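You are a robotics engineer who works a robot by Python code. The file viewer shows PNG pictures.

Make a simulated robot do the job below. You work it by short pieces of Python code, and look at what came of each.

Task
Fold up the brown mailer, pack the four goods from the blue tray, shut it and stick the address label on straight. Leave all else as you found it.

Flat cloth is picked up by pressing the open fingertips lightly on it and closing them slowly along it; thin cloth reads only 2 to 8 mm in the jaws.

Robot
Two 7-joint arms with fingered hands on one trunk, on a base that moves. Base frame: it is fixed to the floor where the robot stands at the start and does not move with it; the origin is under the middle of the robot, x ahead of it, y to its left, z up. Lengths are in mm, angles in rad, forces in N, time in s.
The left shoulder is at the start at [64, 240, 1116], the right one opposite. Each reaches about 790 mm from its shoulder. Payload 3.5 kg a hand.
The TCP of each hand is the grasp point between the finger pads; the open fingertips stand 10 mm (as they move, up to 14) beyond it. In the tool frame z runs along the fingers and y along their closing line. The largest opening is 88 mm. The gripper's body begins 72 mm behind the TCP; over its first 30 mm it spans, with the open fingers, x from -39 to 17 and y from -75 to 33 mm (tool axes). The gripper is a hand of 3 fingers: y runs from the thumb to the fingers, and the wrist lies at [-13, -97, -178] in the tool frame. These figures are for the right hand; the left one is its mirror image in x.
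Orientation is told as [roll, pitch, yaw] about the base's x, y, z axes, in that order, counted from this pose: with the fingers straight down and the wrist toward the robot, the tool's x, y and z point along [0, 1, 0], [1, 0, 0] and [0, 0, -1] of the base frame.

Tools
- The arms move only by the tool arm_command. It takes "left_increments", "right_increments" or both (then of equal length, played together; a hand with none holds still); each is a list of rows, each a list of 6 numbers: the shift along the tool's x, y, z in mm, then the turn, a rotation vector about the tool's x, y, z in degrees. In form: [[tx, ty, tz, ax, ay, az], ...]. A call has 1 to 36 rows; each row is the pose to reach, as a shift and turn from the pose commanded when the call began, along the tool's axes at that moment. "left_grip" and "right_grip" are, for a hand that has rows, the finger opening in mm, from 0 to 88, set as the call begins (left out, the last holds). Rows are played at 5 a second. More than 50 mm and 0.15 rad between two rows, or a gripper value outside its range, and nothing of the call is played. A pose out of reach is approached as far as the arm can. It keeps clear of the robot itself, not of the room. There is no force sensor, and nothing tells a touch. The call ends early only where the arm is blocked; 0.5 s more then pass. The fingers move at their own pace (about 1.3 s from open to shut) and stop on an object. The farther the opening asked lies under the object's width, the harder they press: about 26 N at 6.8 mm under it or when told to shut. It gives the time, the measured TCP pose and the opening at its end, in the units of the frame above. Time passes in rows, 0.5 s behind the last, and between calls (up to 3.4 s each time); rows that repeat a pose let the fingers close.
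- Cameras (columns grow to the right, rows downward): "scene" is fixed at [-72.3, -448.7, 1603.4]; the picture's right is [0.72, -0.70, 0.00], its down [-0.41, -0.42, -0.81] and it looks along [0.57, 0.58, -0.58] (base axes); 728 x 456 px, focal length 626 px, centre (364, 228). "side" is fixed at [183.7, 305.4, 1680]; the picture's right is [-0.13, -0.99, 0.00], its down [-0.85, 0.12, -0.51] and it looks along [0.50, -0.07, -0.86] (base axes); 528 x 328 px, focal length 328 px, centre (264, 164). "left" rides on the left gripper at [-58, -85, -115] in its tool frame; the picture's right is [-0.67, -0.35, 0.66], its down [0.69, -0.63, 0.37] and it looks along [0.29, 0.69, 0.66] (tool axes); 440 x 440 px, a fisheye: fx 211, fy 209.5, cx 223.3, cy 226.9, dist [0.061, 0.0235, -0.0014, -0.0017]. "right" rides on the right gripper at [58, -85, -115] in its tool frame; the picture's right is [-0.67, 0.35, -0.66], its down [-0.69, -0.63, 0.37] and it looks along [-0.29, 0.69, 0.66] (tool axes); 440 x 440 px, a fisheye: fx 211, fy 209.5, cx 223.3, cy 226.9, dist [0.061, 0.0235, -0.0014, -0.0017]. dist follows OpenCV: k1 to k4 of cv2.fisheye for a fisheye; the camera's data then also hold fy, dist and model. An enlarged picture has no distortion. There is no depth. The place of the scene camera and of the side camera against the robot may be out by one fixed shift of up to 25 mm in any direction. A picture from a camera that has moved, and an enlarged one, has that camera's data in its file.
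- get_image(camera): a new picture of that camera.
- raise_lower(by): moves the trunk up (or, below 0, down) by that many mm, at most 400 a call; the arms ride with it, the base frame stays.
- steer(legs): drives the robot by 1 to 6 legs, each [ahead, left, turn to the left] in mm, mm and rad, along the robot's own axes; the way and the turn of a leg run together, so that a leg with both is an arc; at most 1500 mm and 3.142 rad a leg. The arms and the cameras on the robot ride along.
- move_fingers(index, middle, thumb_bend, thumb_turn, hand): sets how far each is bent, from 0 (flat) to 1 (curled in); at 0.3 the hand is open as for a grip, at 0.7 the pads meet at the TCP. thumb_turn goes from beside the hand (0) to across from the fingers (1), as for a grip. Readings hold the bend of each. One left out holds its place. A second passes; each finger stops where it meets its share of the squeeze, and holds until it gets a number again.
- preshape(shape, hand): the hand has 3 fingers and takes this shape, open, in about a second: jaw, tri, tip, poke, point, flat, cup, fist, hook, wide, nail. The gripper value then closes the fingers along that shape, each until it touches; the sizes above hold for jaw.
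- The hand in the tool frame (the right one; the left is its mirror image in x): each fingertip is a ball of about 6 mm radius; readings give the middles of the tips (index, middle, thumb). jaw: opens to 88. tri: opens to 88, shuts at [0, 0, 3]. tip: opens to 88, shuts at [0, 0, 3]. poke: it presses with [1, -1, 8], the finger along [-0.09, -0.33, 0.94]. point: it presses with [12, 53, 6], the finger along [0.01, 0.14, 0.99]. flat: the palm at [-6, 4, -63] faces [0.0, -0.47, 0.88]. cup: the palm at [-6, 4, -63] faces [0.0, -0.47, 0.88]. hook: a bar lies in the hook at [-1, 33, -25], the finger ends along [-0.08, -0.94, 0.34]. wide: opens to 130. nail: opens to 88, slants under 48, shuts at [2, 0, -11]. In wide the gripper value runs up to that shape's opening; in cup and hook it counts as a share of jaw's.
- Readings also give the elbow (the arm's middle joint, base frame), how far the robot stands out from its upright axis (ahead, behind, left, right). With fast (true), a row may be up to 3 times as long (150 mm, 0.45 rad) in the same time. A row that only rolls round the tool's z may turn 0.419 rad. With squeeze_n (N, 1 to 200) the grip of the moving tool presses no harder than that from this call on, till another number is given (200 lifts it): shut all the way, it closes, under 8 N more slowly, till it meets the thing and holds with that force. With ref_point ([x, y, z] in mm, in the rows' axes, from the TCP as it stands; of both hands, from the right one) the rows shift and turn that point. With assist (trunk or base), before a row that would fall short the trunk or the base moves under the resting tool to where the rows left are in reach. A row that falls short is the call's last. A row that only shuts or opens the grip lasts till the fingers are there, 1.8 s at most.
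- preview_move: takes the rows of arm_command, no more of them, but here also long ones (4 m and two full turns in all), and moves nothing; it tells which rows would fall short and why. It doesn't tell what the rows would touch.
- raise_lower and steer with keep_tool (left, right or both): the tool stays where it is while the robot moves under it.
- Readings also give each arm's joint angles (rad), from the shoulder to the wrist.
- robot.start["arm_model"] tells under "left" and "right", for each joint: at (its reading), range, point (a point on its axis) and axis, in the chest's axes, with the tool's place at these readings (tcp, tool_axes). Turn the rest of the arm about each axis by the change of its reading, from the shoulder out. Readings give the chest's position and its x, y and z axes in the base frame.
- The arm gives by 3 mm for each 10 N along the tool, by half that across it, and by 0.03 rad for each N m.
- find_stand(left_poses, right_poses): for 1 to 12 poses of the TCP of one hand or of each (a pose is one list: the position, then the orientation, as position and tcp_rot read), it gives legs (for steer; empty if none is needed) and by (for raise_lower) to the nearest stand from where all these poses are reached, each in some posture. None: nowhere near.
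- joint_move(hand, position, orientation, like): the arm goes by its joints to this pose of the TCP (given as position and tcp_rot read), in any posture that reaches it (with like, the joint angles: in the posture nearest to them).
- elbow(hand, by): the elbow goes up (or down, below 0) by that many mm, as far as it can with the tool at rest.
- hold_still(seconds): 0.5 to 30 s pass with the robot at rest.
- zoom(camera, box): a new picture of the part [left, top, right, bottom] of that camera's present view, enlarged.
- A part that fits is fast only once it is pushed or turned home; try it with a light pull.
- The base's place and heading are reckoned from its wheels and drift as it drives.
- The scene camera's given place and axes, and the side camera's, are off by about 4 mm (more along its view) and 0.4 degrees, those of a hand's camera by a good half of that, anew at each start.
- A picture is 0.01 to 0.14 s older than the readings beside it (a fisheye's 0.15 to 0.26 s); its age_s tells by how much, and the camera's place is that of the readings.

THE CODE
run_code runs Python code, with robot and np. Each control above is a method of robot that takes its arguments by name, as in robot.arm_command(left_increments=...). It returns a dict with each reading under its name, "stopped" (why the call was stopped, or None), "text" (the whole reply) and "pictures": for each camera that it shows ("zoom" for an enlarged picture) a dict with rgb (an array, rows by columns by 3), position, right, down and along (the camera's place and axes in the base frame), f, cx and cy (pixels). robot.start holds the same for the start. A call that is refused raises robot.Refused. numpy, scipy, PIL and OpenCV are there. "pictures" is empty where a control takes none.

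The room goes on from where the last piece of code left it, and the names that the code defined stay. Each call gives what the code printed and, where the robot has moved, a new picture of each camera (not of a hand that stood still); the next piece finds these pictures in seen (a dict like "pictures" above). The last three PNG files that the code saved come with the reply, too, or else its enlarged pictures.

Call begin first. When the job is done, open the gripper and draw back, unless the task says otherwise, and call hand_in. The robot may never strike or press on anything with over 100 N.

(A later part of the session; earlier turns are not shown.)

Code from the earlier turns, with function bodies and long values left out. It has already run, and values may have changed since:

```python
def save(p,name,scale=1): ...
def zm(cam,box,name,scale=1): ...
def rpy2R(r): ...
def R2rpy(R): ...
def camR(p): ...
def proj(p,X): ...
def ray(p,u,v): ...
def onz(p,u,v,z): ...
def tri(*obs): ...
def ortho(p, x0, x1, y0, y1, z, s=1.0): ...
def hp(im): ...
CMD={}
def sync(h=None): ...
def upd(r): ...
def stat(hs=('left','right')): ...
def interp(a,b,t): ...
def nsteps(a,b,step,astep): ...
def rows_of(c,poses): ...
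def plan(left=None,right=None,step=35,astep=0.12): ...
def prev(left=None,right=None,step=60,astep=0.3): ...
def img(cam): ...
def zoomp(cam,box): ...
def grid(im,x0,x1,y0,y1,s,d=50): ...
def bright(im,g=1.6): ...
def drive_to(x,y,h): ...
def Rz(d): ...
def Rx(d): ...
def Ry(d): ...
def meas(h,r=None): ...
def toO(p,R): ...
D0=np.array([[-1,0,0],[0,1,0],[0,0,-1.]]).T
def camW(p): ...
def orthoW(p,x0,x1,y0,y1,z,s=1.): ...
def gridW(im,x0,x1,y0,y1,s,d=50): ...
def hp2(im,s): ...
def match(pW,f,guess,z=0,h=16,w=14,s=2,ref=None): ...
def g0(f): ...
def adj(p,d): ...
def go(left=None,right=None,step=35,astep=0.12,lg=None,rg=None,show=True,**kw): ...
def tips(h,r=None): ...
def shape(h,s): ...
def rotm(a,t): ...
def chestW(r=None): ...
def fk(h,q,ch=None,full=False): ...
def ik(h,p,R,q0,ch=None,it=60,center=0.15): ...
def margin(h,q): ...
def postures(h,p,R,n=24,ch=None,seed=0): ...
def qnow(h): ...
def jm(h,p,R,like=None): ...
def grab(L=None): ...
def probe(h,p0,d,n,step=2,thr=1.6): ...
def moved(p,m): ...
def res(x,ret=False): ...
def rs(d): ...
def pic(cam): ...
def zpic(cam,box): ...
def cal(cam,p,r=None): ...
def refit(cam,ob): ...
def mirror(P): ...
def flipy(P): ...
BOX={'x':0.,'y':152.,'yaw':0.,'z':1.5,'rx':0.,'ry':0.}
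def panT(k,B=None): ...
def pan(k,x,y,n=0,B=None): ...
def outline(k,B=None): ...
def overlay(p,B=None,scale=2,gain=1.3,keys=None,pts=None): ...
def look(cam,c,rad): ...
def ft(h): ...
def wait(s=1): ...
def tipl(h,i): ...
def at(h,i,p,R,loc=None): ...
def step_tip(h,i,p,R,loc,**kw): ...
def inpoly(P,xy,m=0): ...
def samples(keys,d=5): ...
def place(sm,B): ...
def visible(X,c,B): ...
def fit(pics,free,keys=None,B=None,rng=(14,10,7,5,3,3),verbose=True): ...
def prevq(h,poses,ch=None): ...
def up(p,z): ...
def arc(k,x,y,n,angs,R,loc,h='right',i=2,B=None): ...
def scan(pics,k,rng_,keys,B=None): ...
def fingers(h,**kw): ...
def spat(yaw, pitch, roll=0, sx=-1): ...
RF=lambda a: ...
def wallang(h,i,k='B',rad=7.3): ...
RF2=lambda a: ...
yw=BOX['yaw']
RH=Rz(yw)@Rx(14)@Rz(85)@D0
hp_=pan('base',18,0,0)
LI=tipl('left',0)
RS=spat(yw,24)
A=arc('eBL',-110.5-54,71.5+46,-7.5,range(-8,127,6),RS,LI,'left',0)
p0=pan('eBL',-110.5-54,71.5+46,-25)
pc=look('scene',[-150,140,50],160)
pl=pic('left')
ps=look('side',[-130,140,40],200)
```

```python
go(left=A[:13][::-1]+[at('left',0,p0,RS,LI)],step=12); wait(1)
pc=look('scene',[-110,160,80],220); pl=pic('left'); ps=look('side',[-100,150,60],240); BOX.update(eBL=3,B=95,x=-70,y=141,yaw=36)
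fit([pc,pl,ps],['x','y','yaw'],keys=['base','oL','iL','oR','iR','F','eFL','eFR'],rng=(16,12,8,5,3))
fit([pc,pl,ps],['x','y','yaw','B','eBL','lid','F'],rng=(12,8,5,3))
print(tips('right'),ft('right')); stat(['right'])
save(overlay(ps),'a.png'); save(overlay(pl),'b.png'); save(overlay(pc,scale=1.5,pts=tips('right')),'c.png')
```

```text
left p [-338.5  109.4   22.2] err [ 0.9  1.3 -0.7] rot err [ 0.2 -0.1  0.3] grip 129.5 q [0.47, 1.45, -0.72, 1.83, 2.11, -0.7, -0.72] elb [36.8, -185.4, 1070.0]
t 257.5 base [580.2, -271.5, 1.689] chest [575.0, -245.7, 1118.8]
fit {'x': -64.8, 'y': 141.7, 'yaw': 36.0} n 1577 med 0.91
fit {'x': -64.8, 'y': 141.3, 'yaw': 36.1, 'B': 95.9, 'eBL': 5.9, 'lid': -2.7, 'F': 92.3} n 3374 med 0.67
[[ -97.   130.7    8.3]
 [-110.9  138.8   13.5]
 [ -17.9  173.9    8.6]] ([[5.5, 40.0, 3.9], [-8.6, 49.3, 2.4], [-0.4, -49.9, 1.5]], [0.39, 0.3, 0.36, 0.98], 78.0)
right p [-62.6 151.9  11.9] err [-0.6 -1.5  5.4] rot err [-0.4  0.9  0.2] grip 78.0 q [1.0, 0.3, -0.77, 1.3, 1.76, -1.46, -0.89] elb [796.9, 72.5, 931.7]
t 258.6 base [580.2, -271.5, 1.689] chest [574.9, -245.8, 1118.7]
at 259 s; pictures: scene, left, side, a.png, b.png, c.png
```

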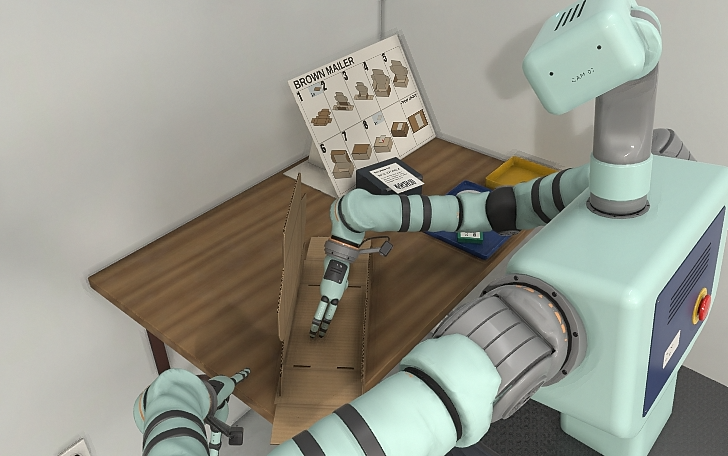

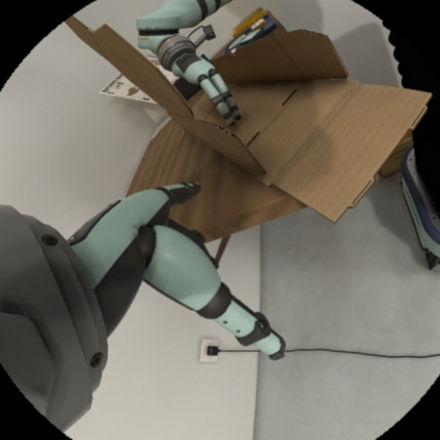

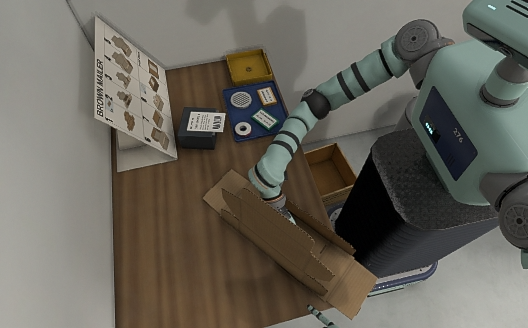

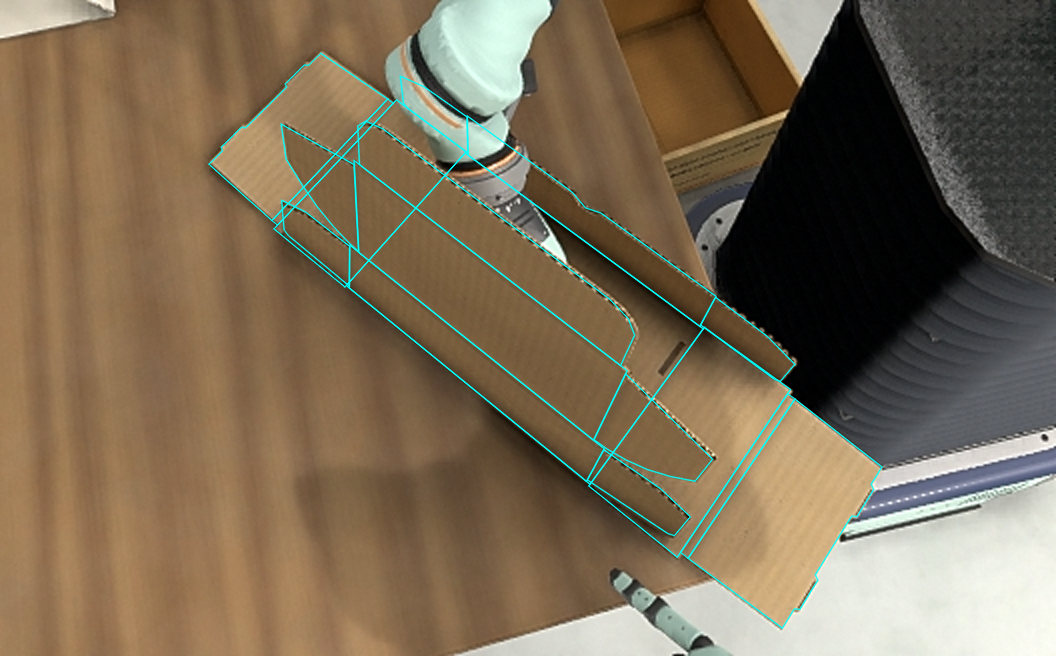

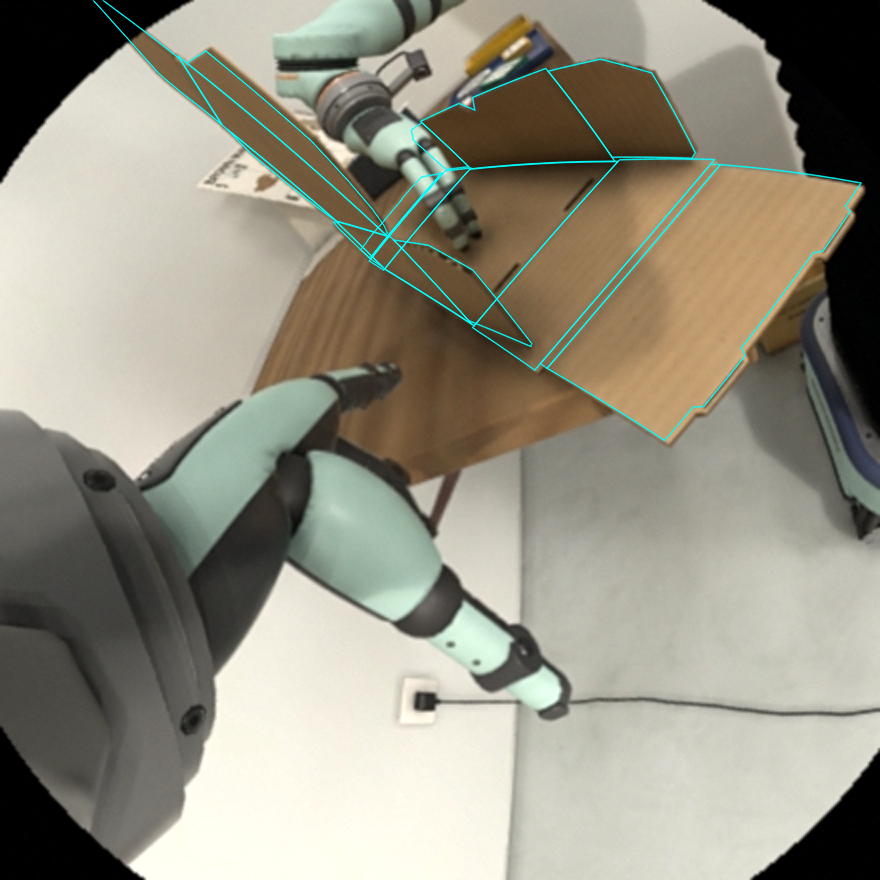

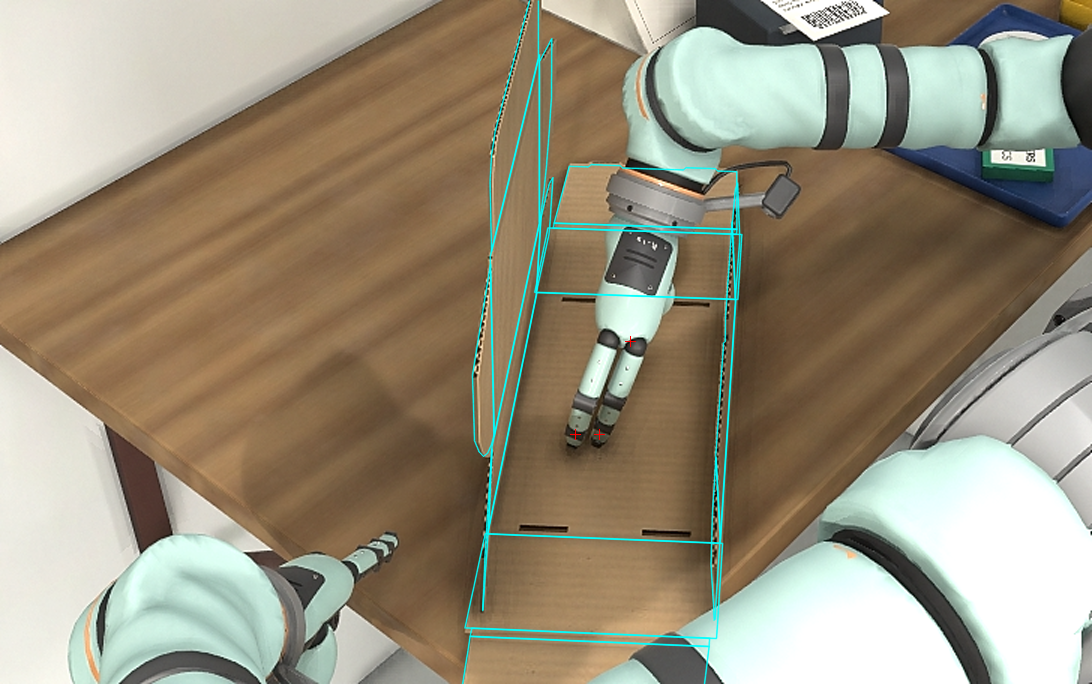

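```python
yw=BOX['yaw']
RH=Rz(yw)@Rx(0)@Rz(84)@D0
hp_=pan('base',20,8,0)
go(right=[(CMD['right'][0]+[0,0,20],None),(up(hp_,26),RH)],step=15,rg=80); wait(1)
go(right=(up(hp_,5),RH),step=6); print(tips('right'))
pc=look('scene',[-110,160,80],220); pl=pic('left'); ps=look('side',[-100,150,60],240); BOX.update(B=88,lid=-6)
fit([pc,pl,ps],['x','y','yaw','B','eBL','lid'],rng=(20,12,8,5,3))
save(overlay(ps),'a.png'); save(overlay(pl),'b.png')
```

```text
right p [-54.6 159.1  28.1] err [-1.2 -0.4  2.1] rot err [-0.4  0.1  0.2] grip 79.2 q [1.21, 0.22, -0.82, 0.98, 2.05, -1.74, -0.83] elb [754.8, 99.6, 980.1]
t 262.9 base [580.2, -271.5, 1.689] chest [573.0, -244.0, 1120.4]
right p [-55.  159.   10.4] err [-1.6 -0.6  5.4] rot err [-0.4  0.8  0.1] grip 78.3 q [1.19, 0.2, -0.81, 0.92, 2.02, -1.72, -0.89] elb [748.8, 97.4, 973.9]
t 264.9 base [580.2, -271.5, 1.689] chest [573.0, -246.8, 1118.8]
[[-91.8 132.4   7.9]
 [-99.6 143.5   9.1]
 [-14.3 182.2   7.3]]
fit {'x': -64.8, 'y': 141.5, 'yaw': 36.1, 'B': 94.5, 'eBL': 5.9, 'lid': -18.6} n 3138 med 0.69
at 265 s; pictures: scene, right, side, a.png, b.png
```

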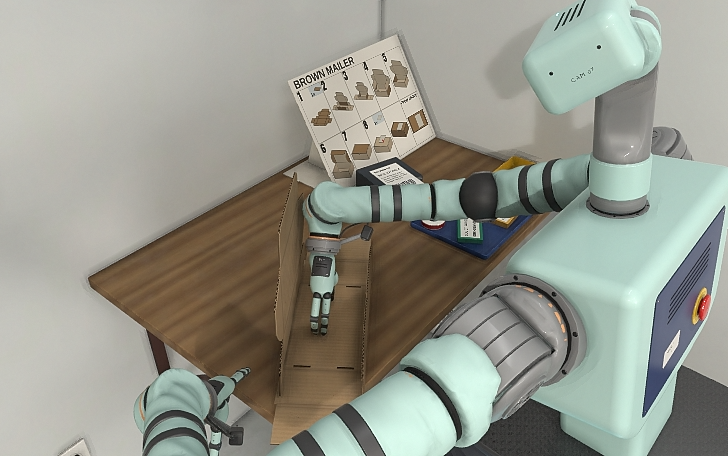

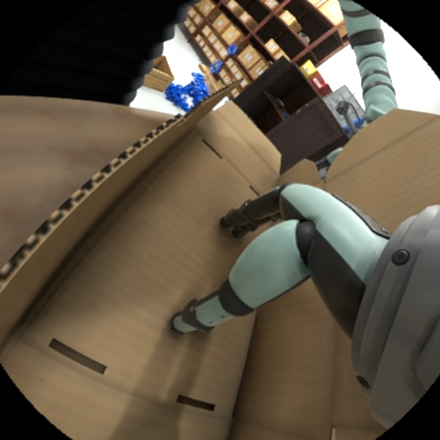

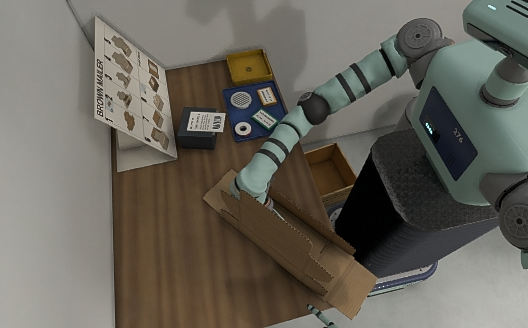

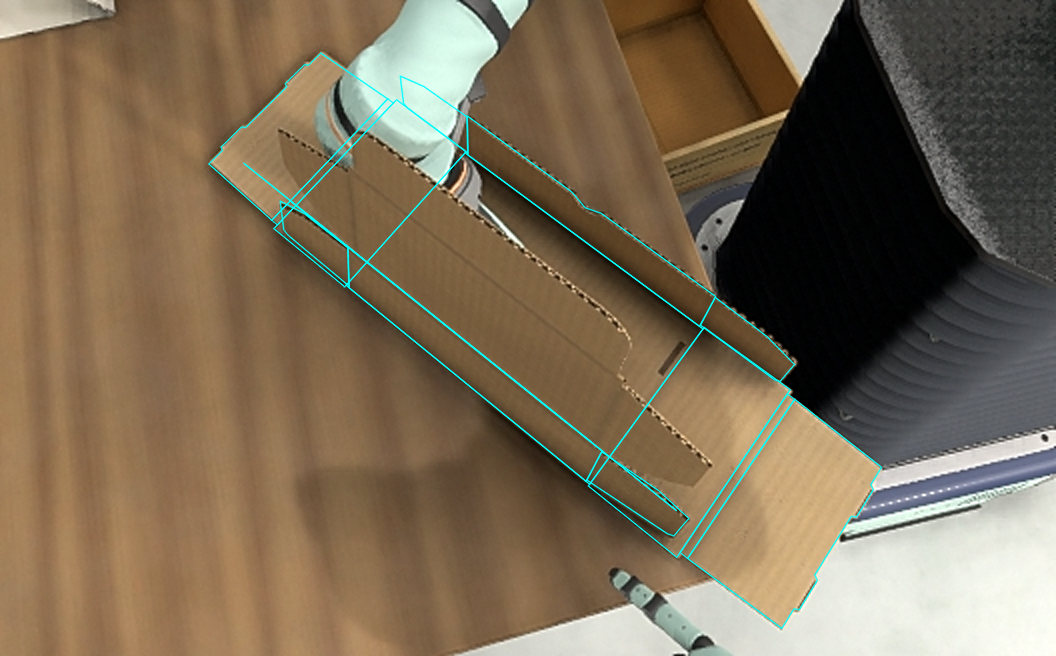

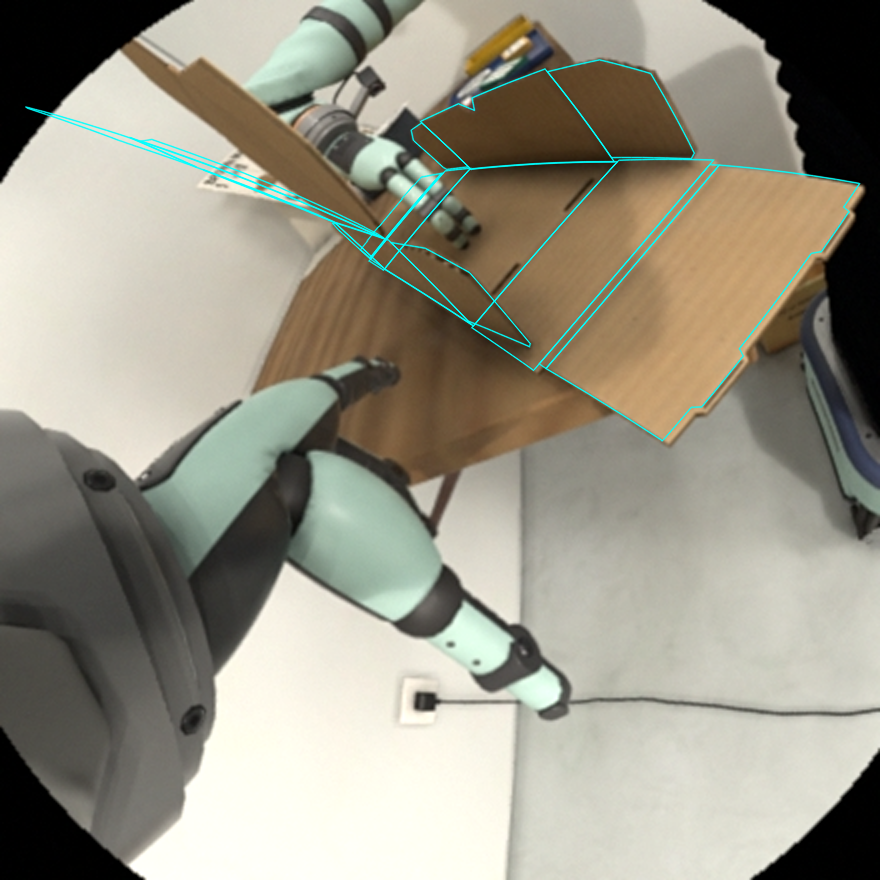

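```python
hp_=pan('base',8,40,0); RH=Rz(yw)@Rz(86)@D0
go(right=[(CMD['right'][0]+[0,0,8],None),(up(hp_,13),RH)],step=8,show=False)
go(right=(up(hp_,4.5),RH),step=6); print(tips('right'))
pc=look('scene',[-110,160,80],220); pl=pic('left'); ps=look('side',[-100,150,60],240); BOX.update(B=86,lid=-6)
fit([pc,pl,ps],['x','y','yaw','B','eBL','lid','fR'],rng=(14,10,8,5,3))
save(overlay(ps),'a.png'); save(overlay(pl),'b.png')
```

```text
right p [-83.8 178.7  11.4] err [-2.   0.2  6.9] rot err [-0.5  1.1  0.2] grip 78.2 q [1.34, 0.02, -0.76, 0.52, 2.03, -1.72, -1.09] elb [687.1, 94.6, 1003.4]
t 268.0 base [580.2, -271.5, 1.689] chest [572.8, -246.7, 1120.3]
[[-120.5  149.6    9. ]
 [-126.7  162.    10.7]
 [ -44.   203.3    8.1]]
fit {'x': -65.6, 'y': 143.0, 'yaw': 36.6, 'B': 82.9, 'eBL': 6.6, 'lid': -0.5, 'fR': 1.6} n 3357 med 0.88
at 268 s; pictures: scene, right, side, a.png, b.png
```

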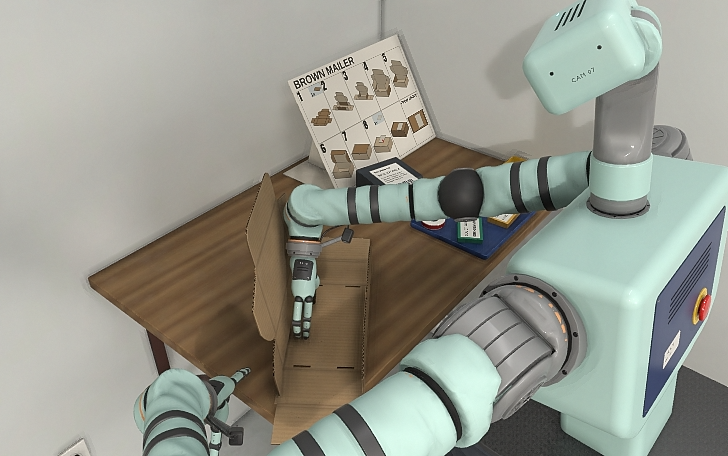

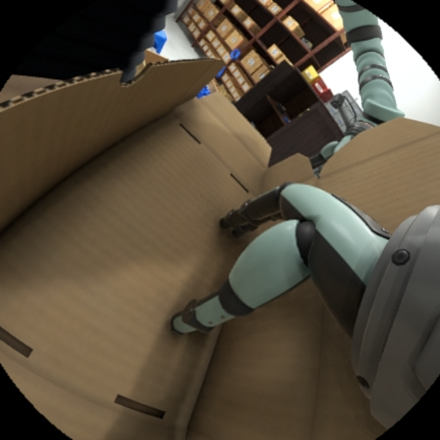

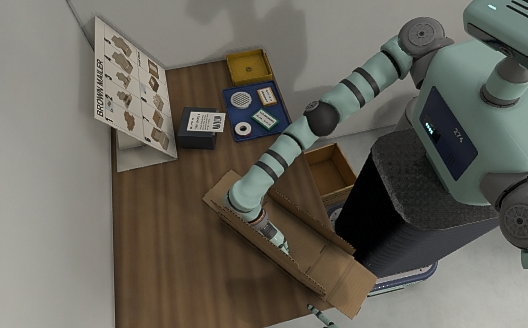

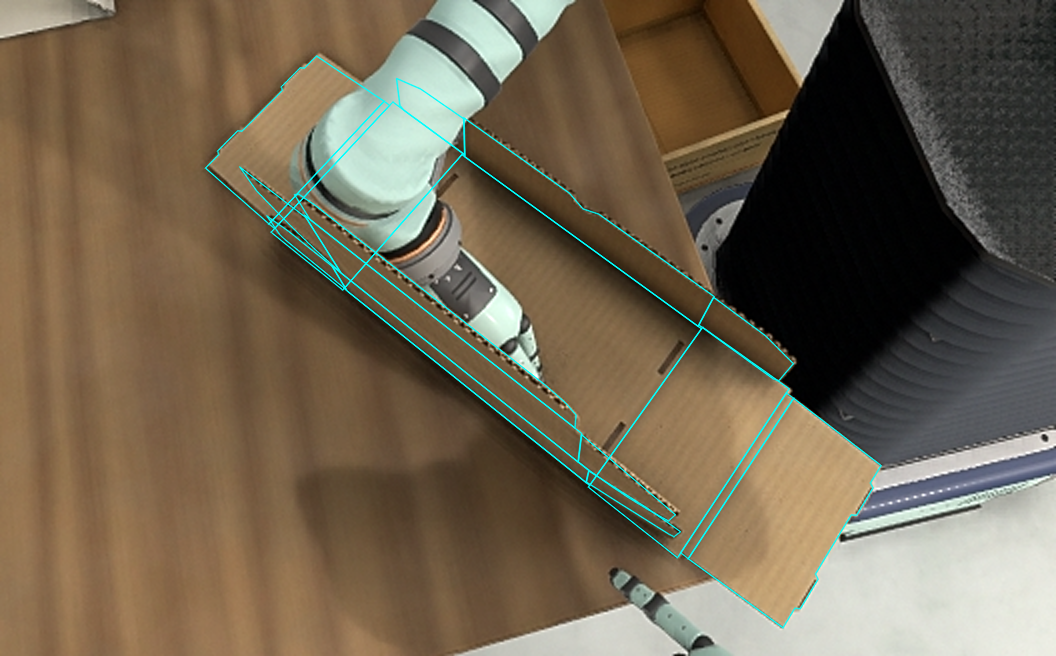

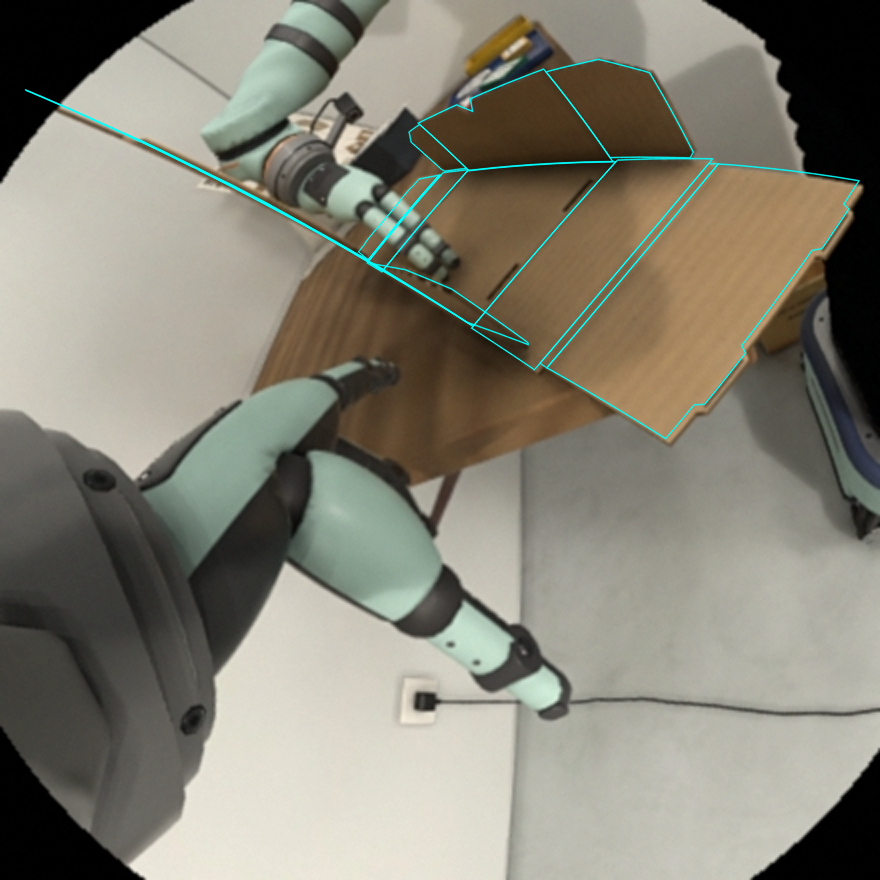

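```python
BOX.update(x=-65.2,y=142.2,yaw=36.3,lid=-2)
RS=spat(yw-4,40)
B2=dict(BOX,B=88)
A=arc('eBL',-110.5-54,71.5+22,-7.5,range(-4,131,6),RS,LI,'left',0,B2)
p0=pan('eBL',-110.5-54,71.5+22,-25,B2)
print(prevq('left',[at('left',0,p0,RS,LI)]+A[::4]))
go(left=at('left',0,p0,RS,LI),step=15); print(tips('left'))
go(left=A[:13],step=10); print(tips('left'))
pc=look('scene',[-150,140,50],160); pl=pic('left'); ps=look('side',[-130,140,40],200); BOX.update(eBL=60)
fit([pc,pl,ps],['x','y','yaw','B','eBL','lid'],rng=(12,8,5,3))
save(overlay(ps),'a.png'); save(overlay(pl),'b.png')
```

```text
[(np.float64(0.54), np.float64(0.0)), (np.float64(0.52), np.float64(0.0)), (np.float64(0.43), np.float64(0.0)), (np.float64(0.37), np.float64(0.0)), (np.float64(0.34), np.float64(0.0)), (np.float64(0.35), np.float64(0.0)), (np.float64(0.4), np.float64(0.0))]
left p [-328.3   81.8   18.5] err [ 1.3  1.5 -0.7] rot err [ 0.2 -0.2  0.3] grip 130.1 q [0.68, 1.47, -0.92, 1.98, 1.71, -0.89, -0.1] elb [37.0, -162.3, 1086.7]
t 269.1 base [580.2, -271.5, 1.689] chest [574.1, -247.3, 1119.7]
[[-252.6  117.8   21.6]
 [-336.8   85.3   53.4]
 [-379.4   48.6   35.9]]
left p [-266.3   45.4   20.8] err [ 0.8  0.8 -0.7] rot err [ 0.2 -0.2  0.3] grip 137.3 q [0.72, 1.4, -0.98, 2.18, 1.44, -0.96, 0.27] elb [44.8, -148.9, 1071.9]
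t 272.2 base [580.2, -271.5, 1.689] chest [575.3, -247.0, 1121.4]
[[-180.9   81.6   31.4]
 [-274.8   48.9   55.7]
 [-317.3   12.2   38.2]]
fit {'x': -65.2, 'y': 142.4, 'yaw': 36.5, 'B': 77.6, 'eBL': 66.5, 'lid': 8.4} n 2476 med 0.75
at 273 s; pictures: scene, right, left, side, a.png, b.png
```

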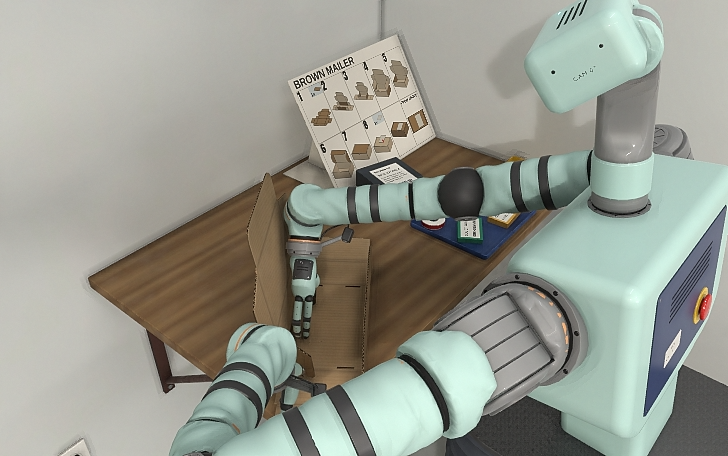

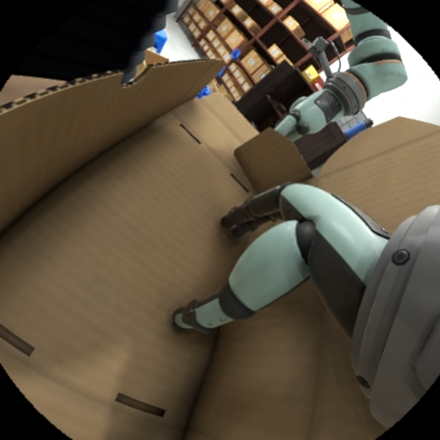

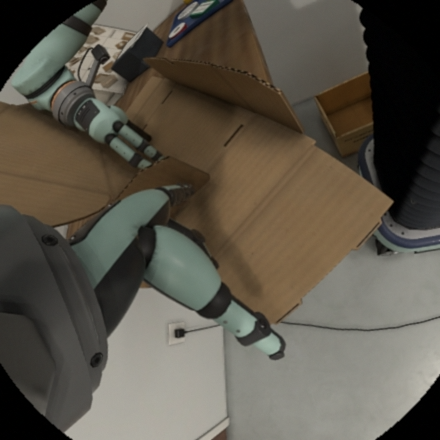

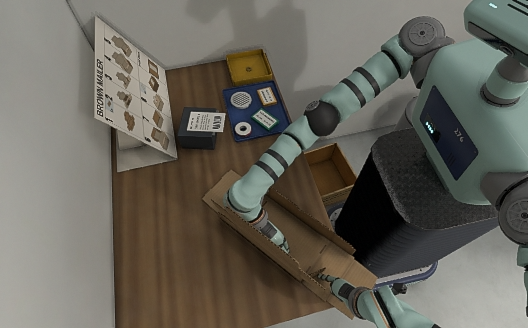

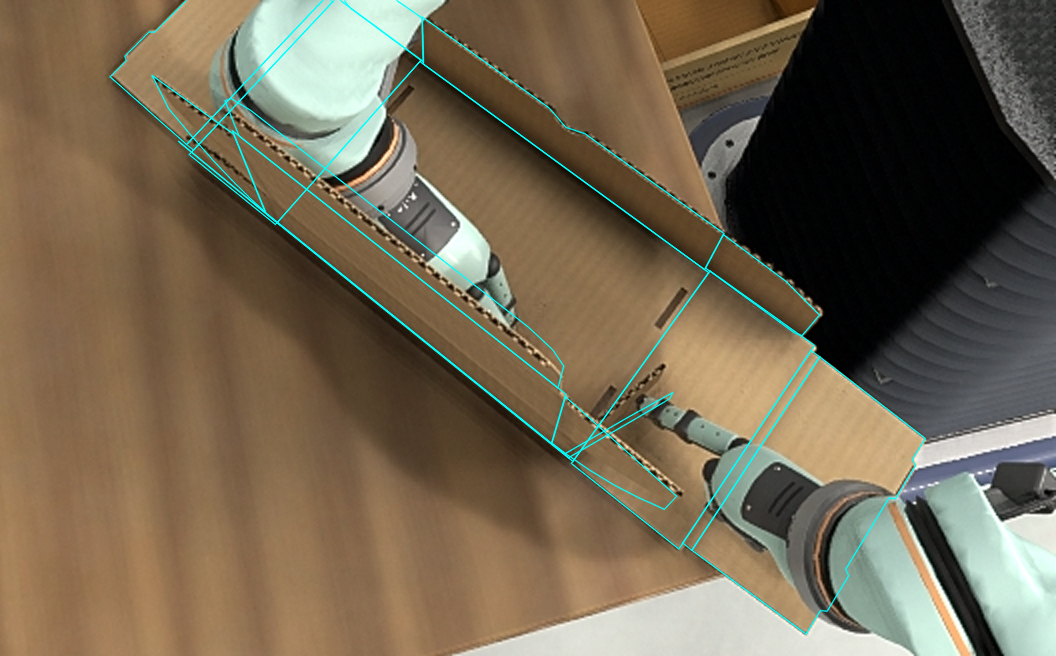

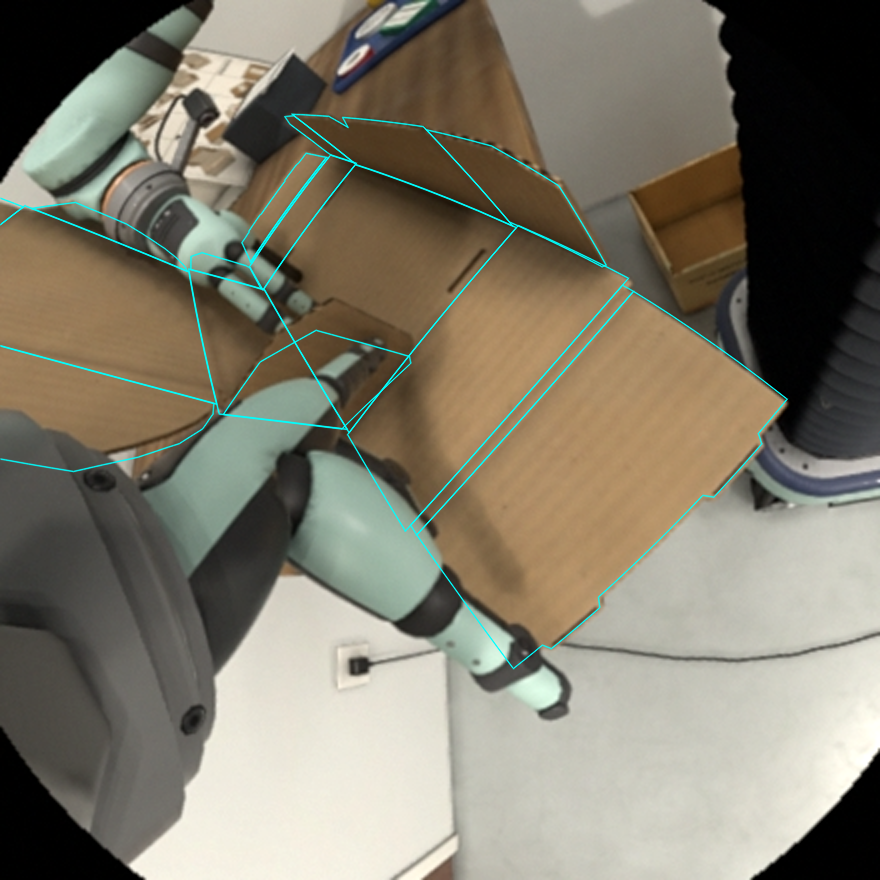

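```python
print(LI,ft('left'))
def inbox(p,B=None):
    R,t=panT('base',B); return R.T@(np.array(p)-t)
def earang(p,sx,sy,rad=7.3):
    q=inbox(p); dx=sx*q[0]-110.5; dy=72.5-sy*q[1]; r_=np.hypot(dx,dy); return round(np.degrees(np.arctan2(dy,dx)+np.arcsin(rad/r_)),1),round(r_,1)
print(earang(tips('left')[0],-1,1))
LI=tipl('left',0)
A=arc('eBL',-110.5-54,71.5+26,-7.5,range(80,123,6),RS,LI,'left',0,B2)
go(left=A,step=8); print(earang(tips('left')[0],-1,1),ft('left'))
BOX.update(eBL=120,B=84,lid=-2); pl=pic('left'); pr=pic('right'); ps=look('side',[-130,140,40],160)
fit([pl,ps,pr],['eBL','B'],keys=['eBL','B'],rng=(10,8,5,3))
save(np.hstack([overlay(pl,scale=1.5),overlay(pr,scale=1.5)]),'a.png'); save(overlay(ps),'b.png')
```

```text
[ -9.7  81.1 -21. ] ([[-15.2, 87.4, -29.1], [7.6, -12.3, -33.1], [-0.6, -63.2, -4.7]], [0.0, 0.9, 0.11, 0.96], 137.3)
(np.float64(78.0), np.float64(55.9))
left p [-232.3   73.8   17.7] err [ 3.   1.4 -1.3] rot err [ 0.2 -0.4  0.1] grip 133.1 q [0.81, 1.27, -1.0, 2.1, 1.45, -1.06, 0.33] elb [57.5, -115.4, 1049.1]
t 276.7 base [580.2, -271.5, 1.689] chest [575.4, -246.9, 1121.4]
(np.float64(119.5), np.float64(53.7)) ([[-15.3, 82.8, -23.8], [7.6, -12.3, -33.1], [-0.6, -63.2, -4.7]], [0.0, 0.9, 0.11, 0.96], 133.1)
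fit {'eBL': 117.9, 'B': 77.4} n 241 med 0.58
at 277 s; pictures: scene, left, side, a.png, b.png
```

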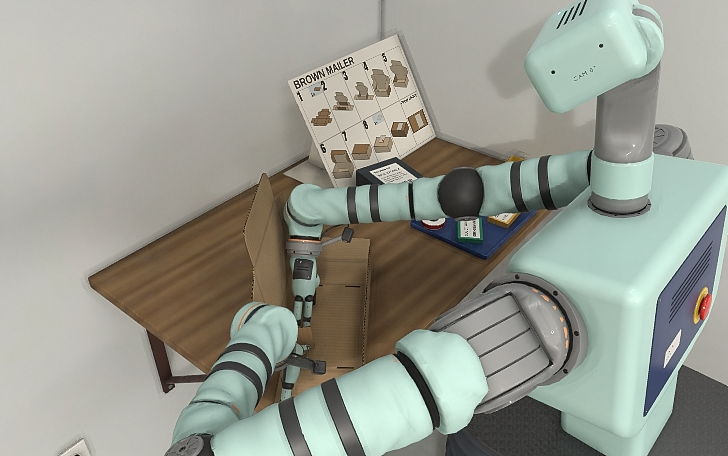

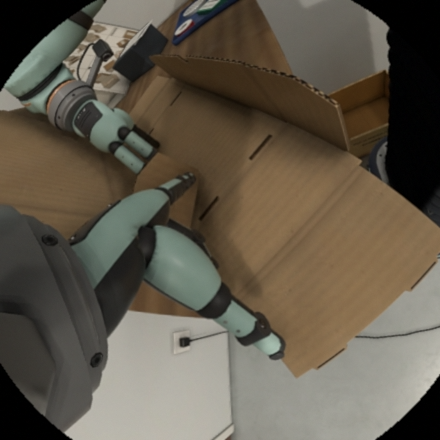

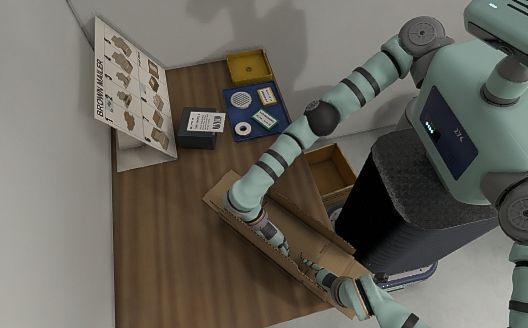

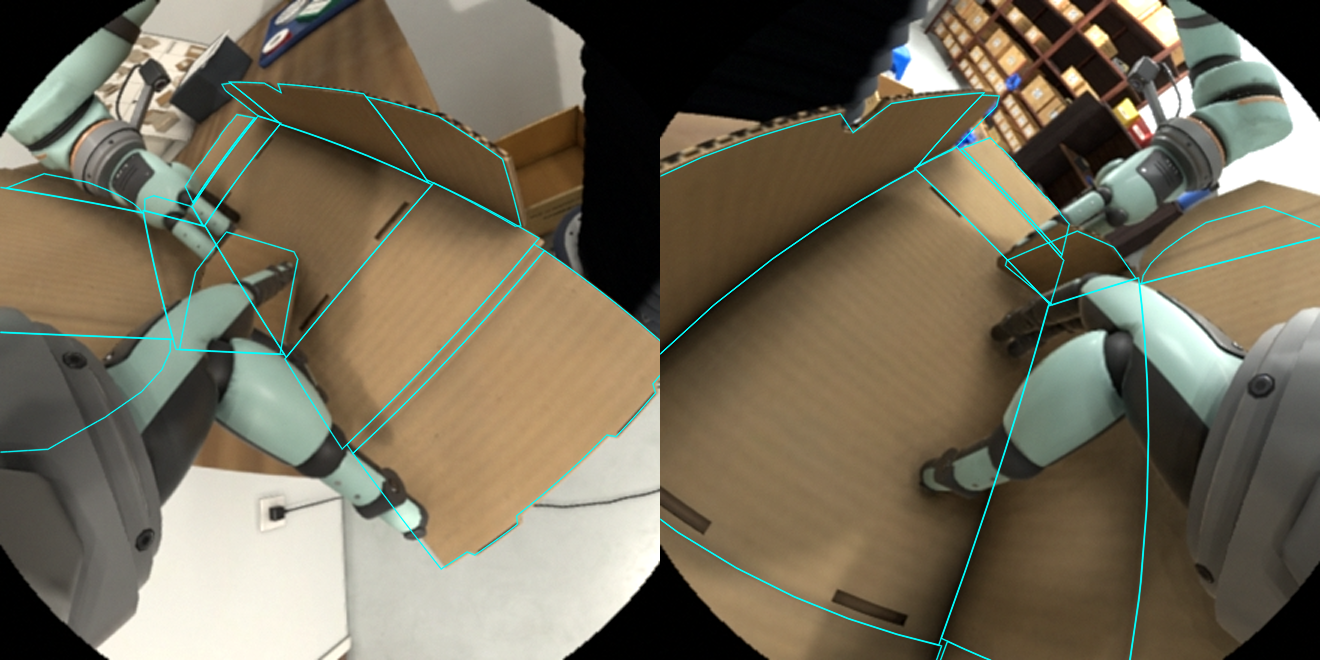

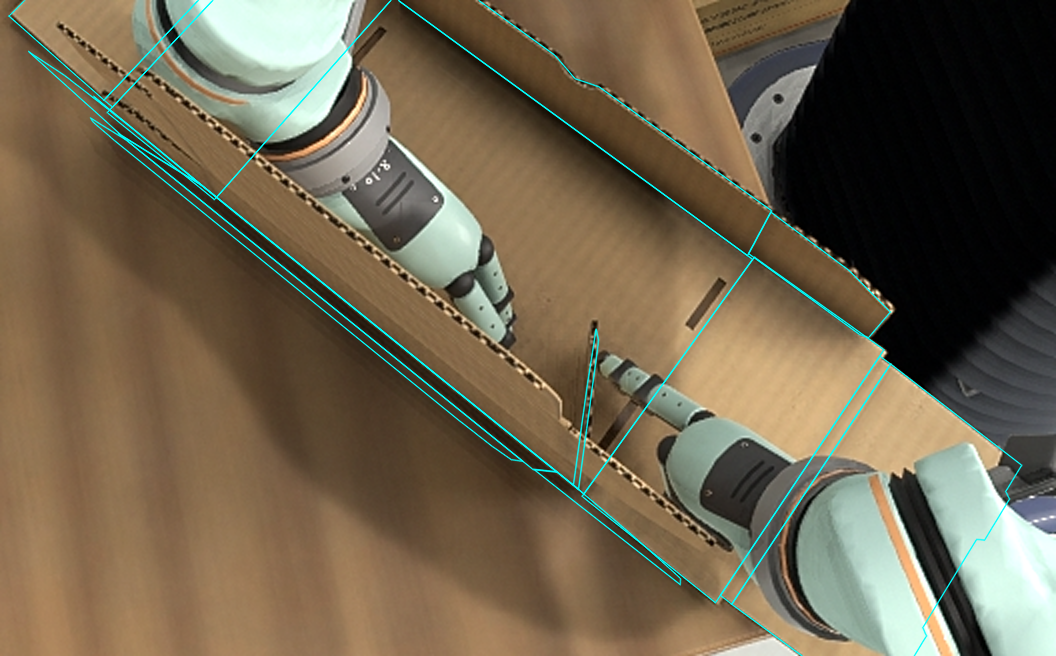

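```python
A=arc('eBL',-110.5-54,71.5+26,-7.5,range(116,49,-6),RS,LI,'left',0,B2)
go(left=A,step=10); wait(1)
BOX.update(eBL=80,B=84,lid=-2); pl=pic('left'); pr=pic('right'); ps=look('side',[-130,140,40],160)
fit([pl,ps,pr],['eBL','B'],keys=['eBL','B'],rng=(14,10,8,5,3))
save(np.hstack([overlay(pl,scale=1.5),overlay(pr,scale=1.5)]),'a.png'); save(overlay(ps),'b.png')
```

```text
left p [-291.6   48.9   17.9] err [ 2.1  3.  -0.6] rot err [ 0.3 -0.3  0.4] grip 130.4 q [0.68, 1.47, -0.97, 2.15, 1.51, -0.88, 0.14] elb [37.8, -161.7, 1087.6]
t 282.2 base [580.2, -271.5, 1.689] chest [574.9, -246.8, 1121.3]
fit {'eBL': 89.8, 'B': 78.1} n 242 med 0.91
at 284 s; pictures: scene, left, side, a.png, b.png
```

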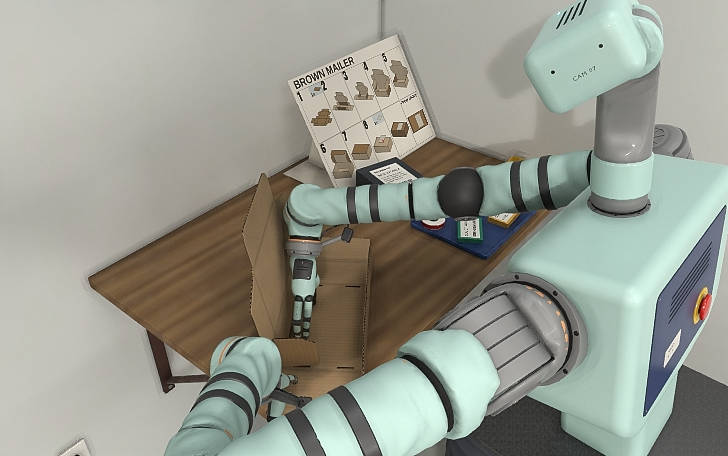

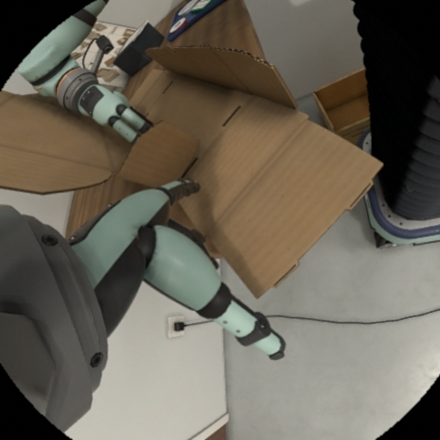

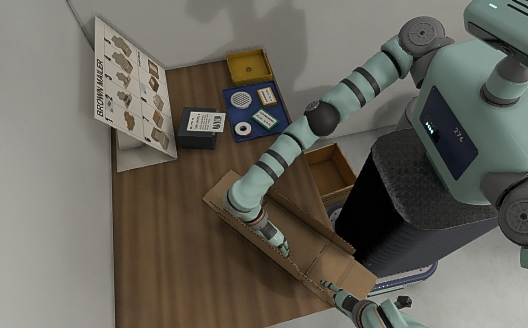

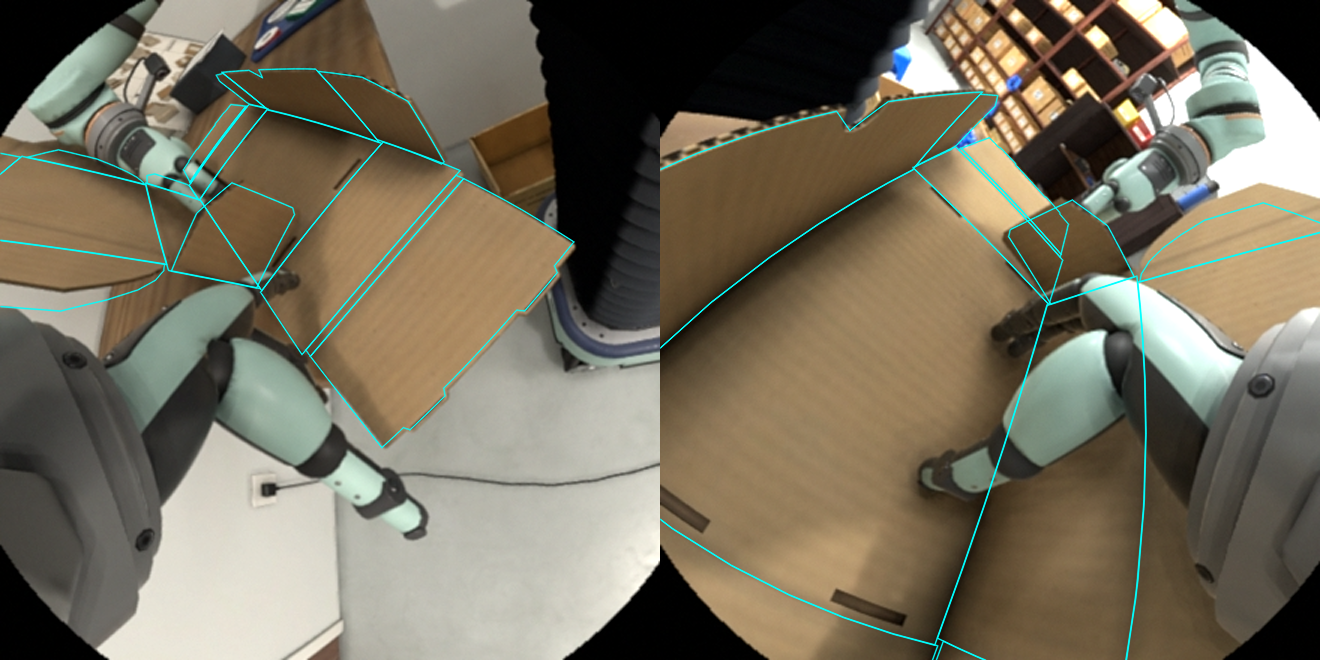

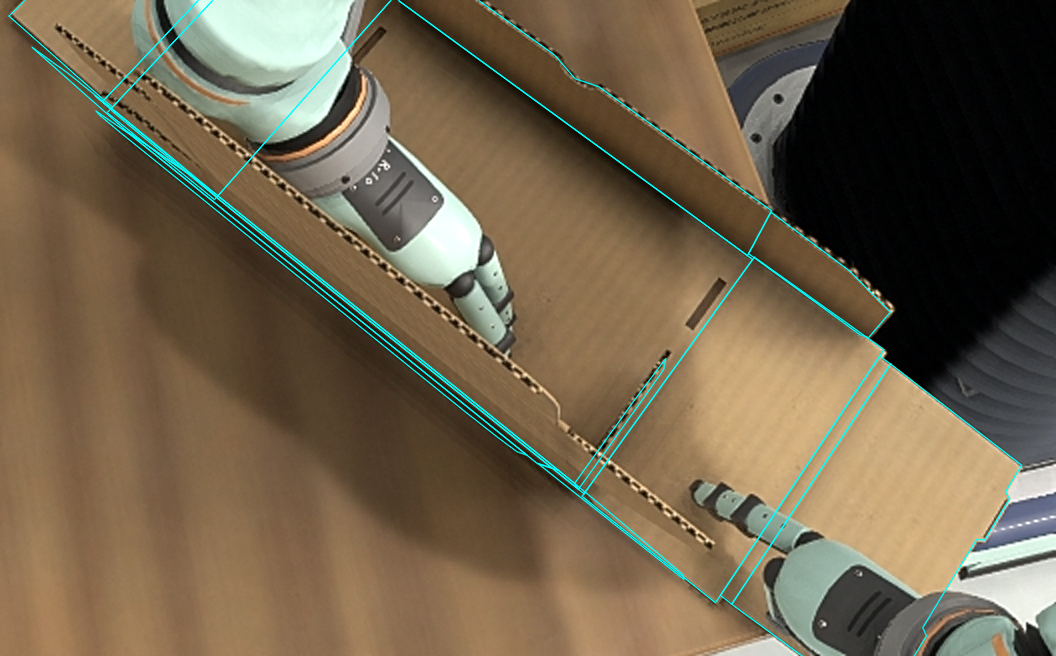

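```python
BOX.update(eBL=90)
go(left=at('left',0,[-290,110,80],spat(15,45),LI),step=20)
hp1=pan('base',12,0,0)
go(right=[(CMD['right'][0]+[0,0,12],None),(up(hp1,25),Rz(yw)@Rx(10)@Rz(84)@D0),(up(hp1,110),None)],step=15)
g=pan('F',30,-71.5-52); RR=Rz(yw)@D0
go(right=[(up(pan('base',30,-50,0),120),Rz(yw+30)@D0),(up(g,110),RR)],rg=40)
BOX.update(B=94,lid=-2)
pc=look('scene',[-110,160,80],220); pr=pic('right'); ps=look('side',[-100,150,60],240)
fit([pc,pr,ps],['x','y','yaw','B','eBL','lid','F'],rng=(10,8,5,3))
save(overlay(ps),'a.png')
```

```text
left p [-382.5  102.4   78.9] err [0.4 1.6 1.1] rot err [ 0.1 -0.2  0.1] grip 130.4 q [0.83, 1.54, -0.9, 1.83, 2.14, -1.22, -0.54] elb [37.0, -155.2, 1119.3]
t 287.8 base [580.2, -271.5, 1.689] chest [575.0, -247.1, 1121.4]
right p [-55.8 147.9 111.5] err [-0.3 -1.7  1.5] rot err [-0.5  0.1 -0.1] grip 78.1 q [1.2, 0.38, -0.77, 1.38, 2.04, -1.69, -0.66] elb [802.2, 108.4, 990.8]
t 290.3 base [580.2, -271.5, 1.689] chest [574.9, -245.1, 1121.8]
right p [ -1.9 103.6 112.5] err [-2.1 -0.8  2.5] rot err [-0.1  0.1 -0.1] grip 39.7 q [1.04, 0.64, -0.91, 2.09, 1.21, -1.69, 1.27] elb [887.7, 89.3, 976.1]
t 293.2 base [580.2, -271.5, 1.689] chest [575.1, -245.4, 1121.8]
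fit {'x': -64.5, 'y': 142.2, 'yaw': 36.2, 'B': 96.1, 'eBL': 91.5, 'lid': -2.7, 'F': 92.5} n 2645 med 0.64
at 293 s; pictures: scene, right, left, side, a.png
```

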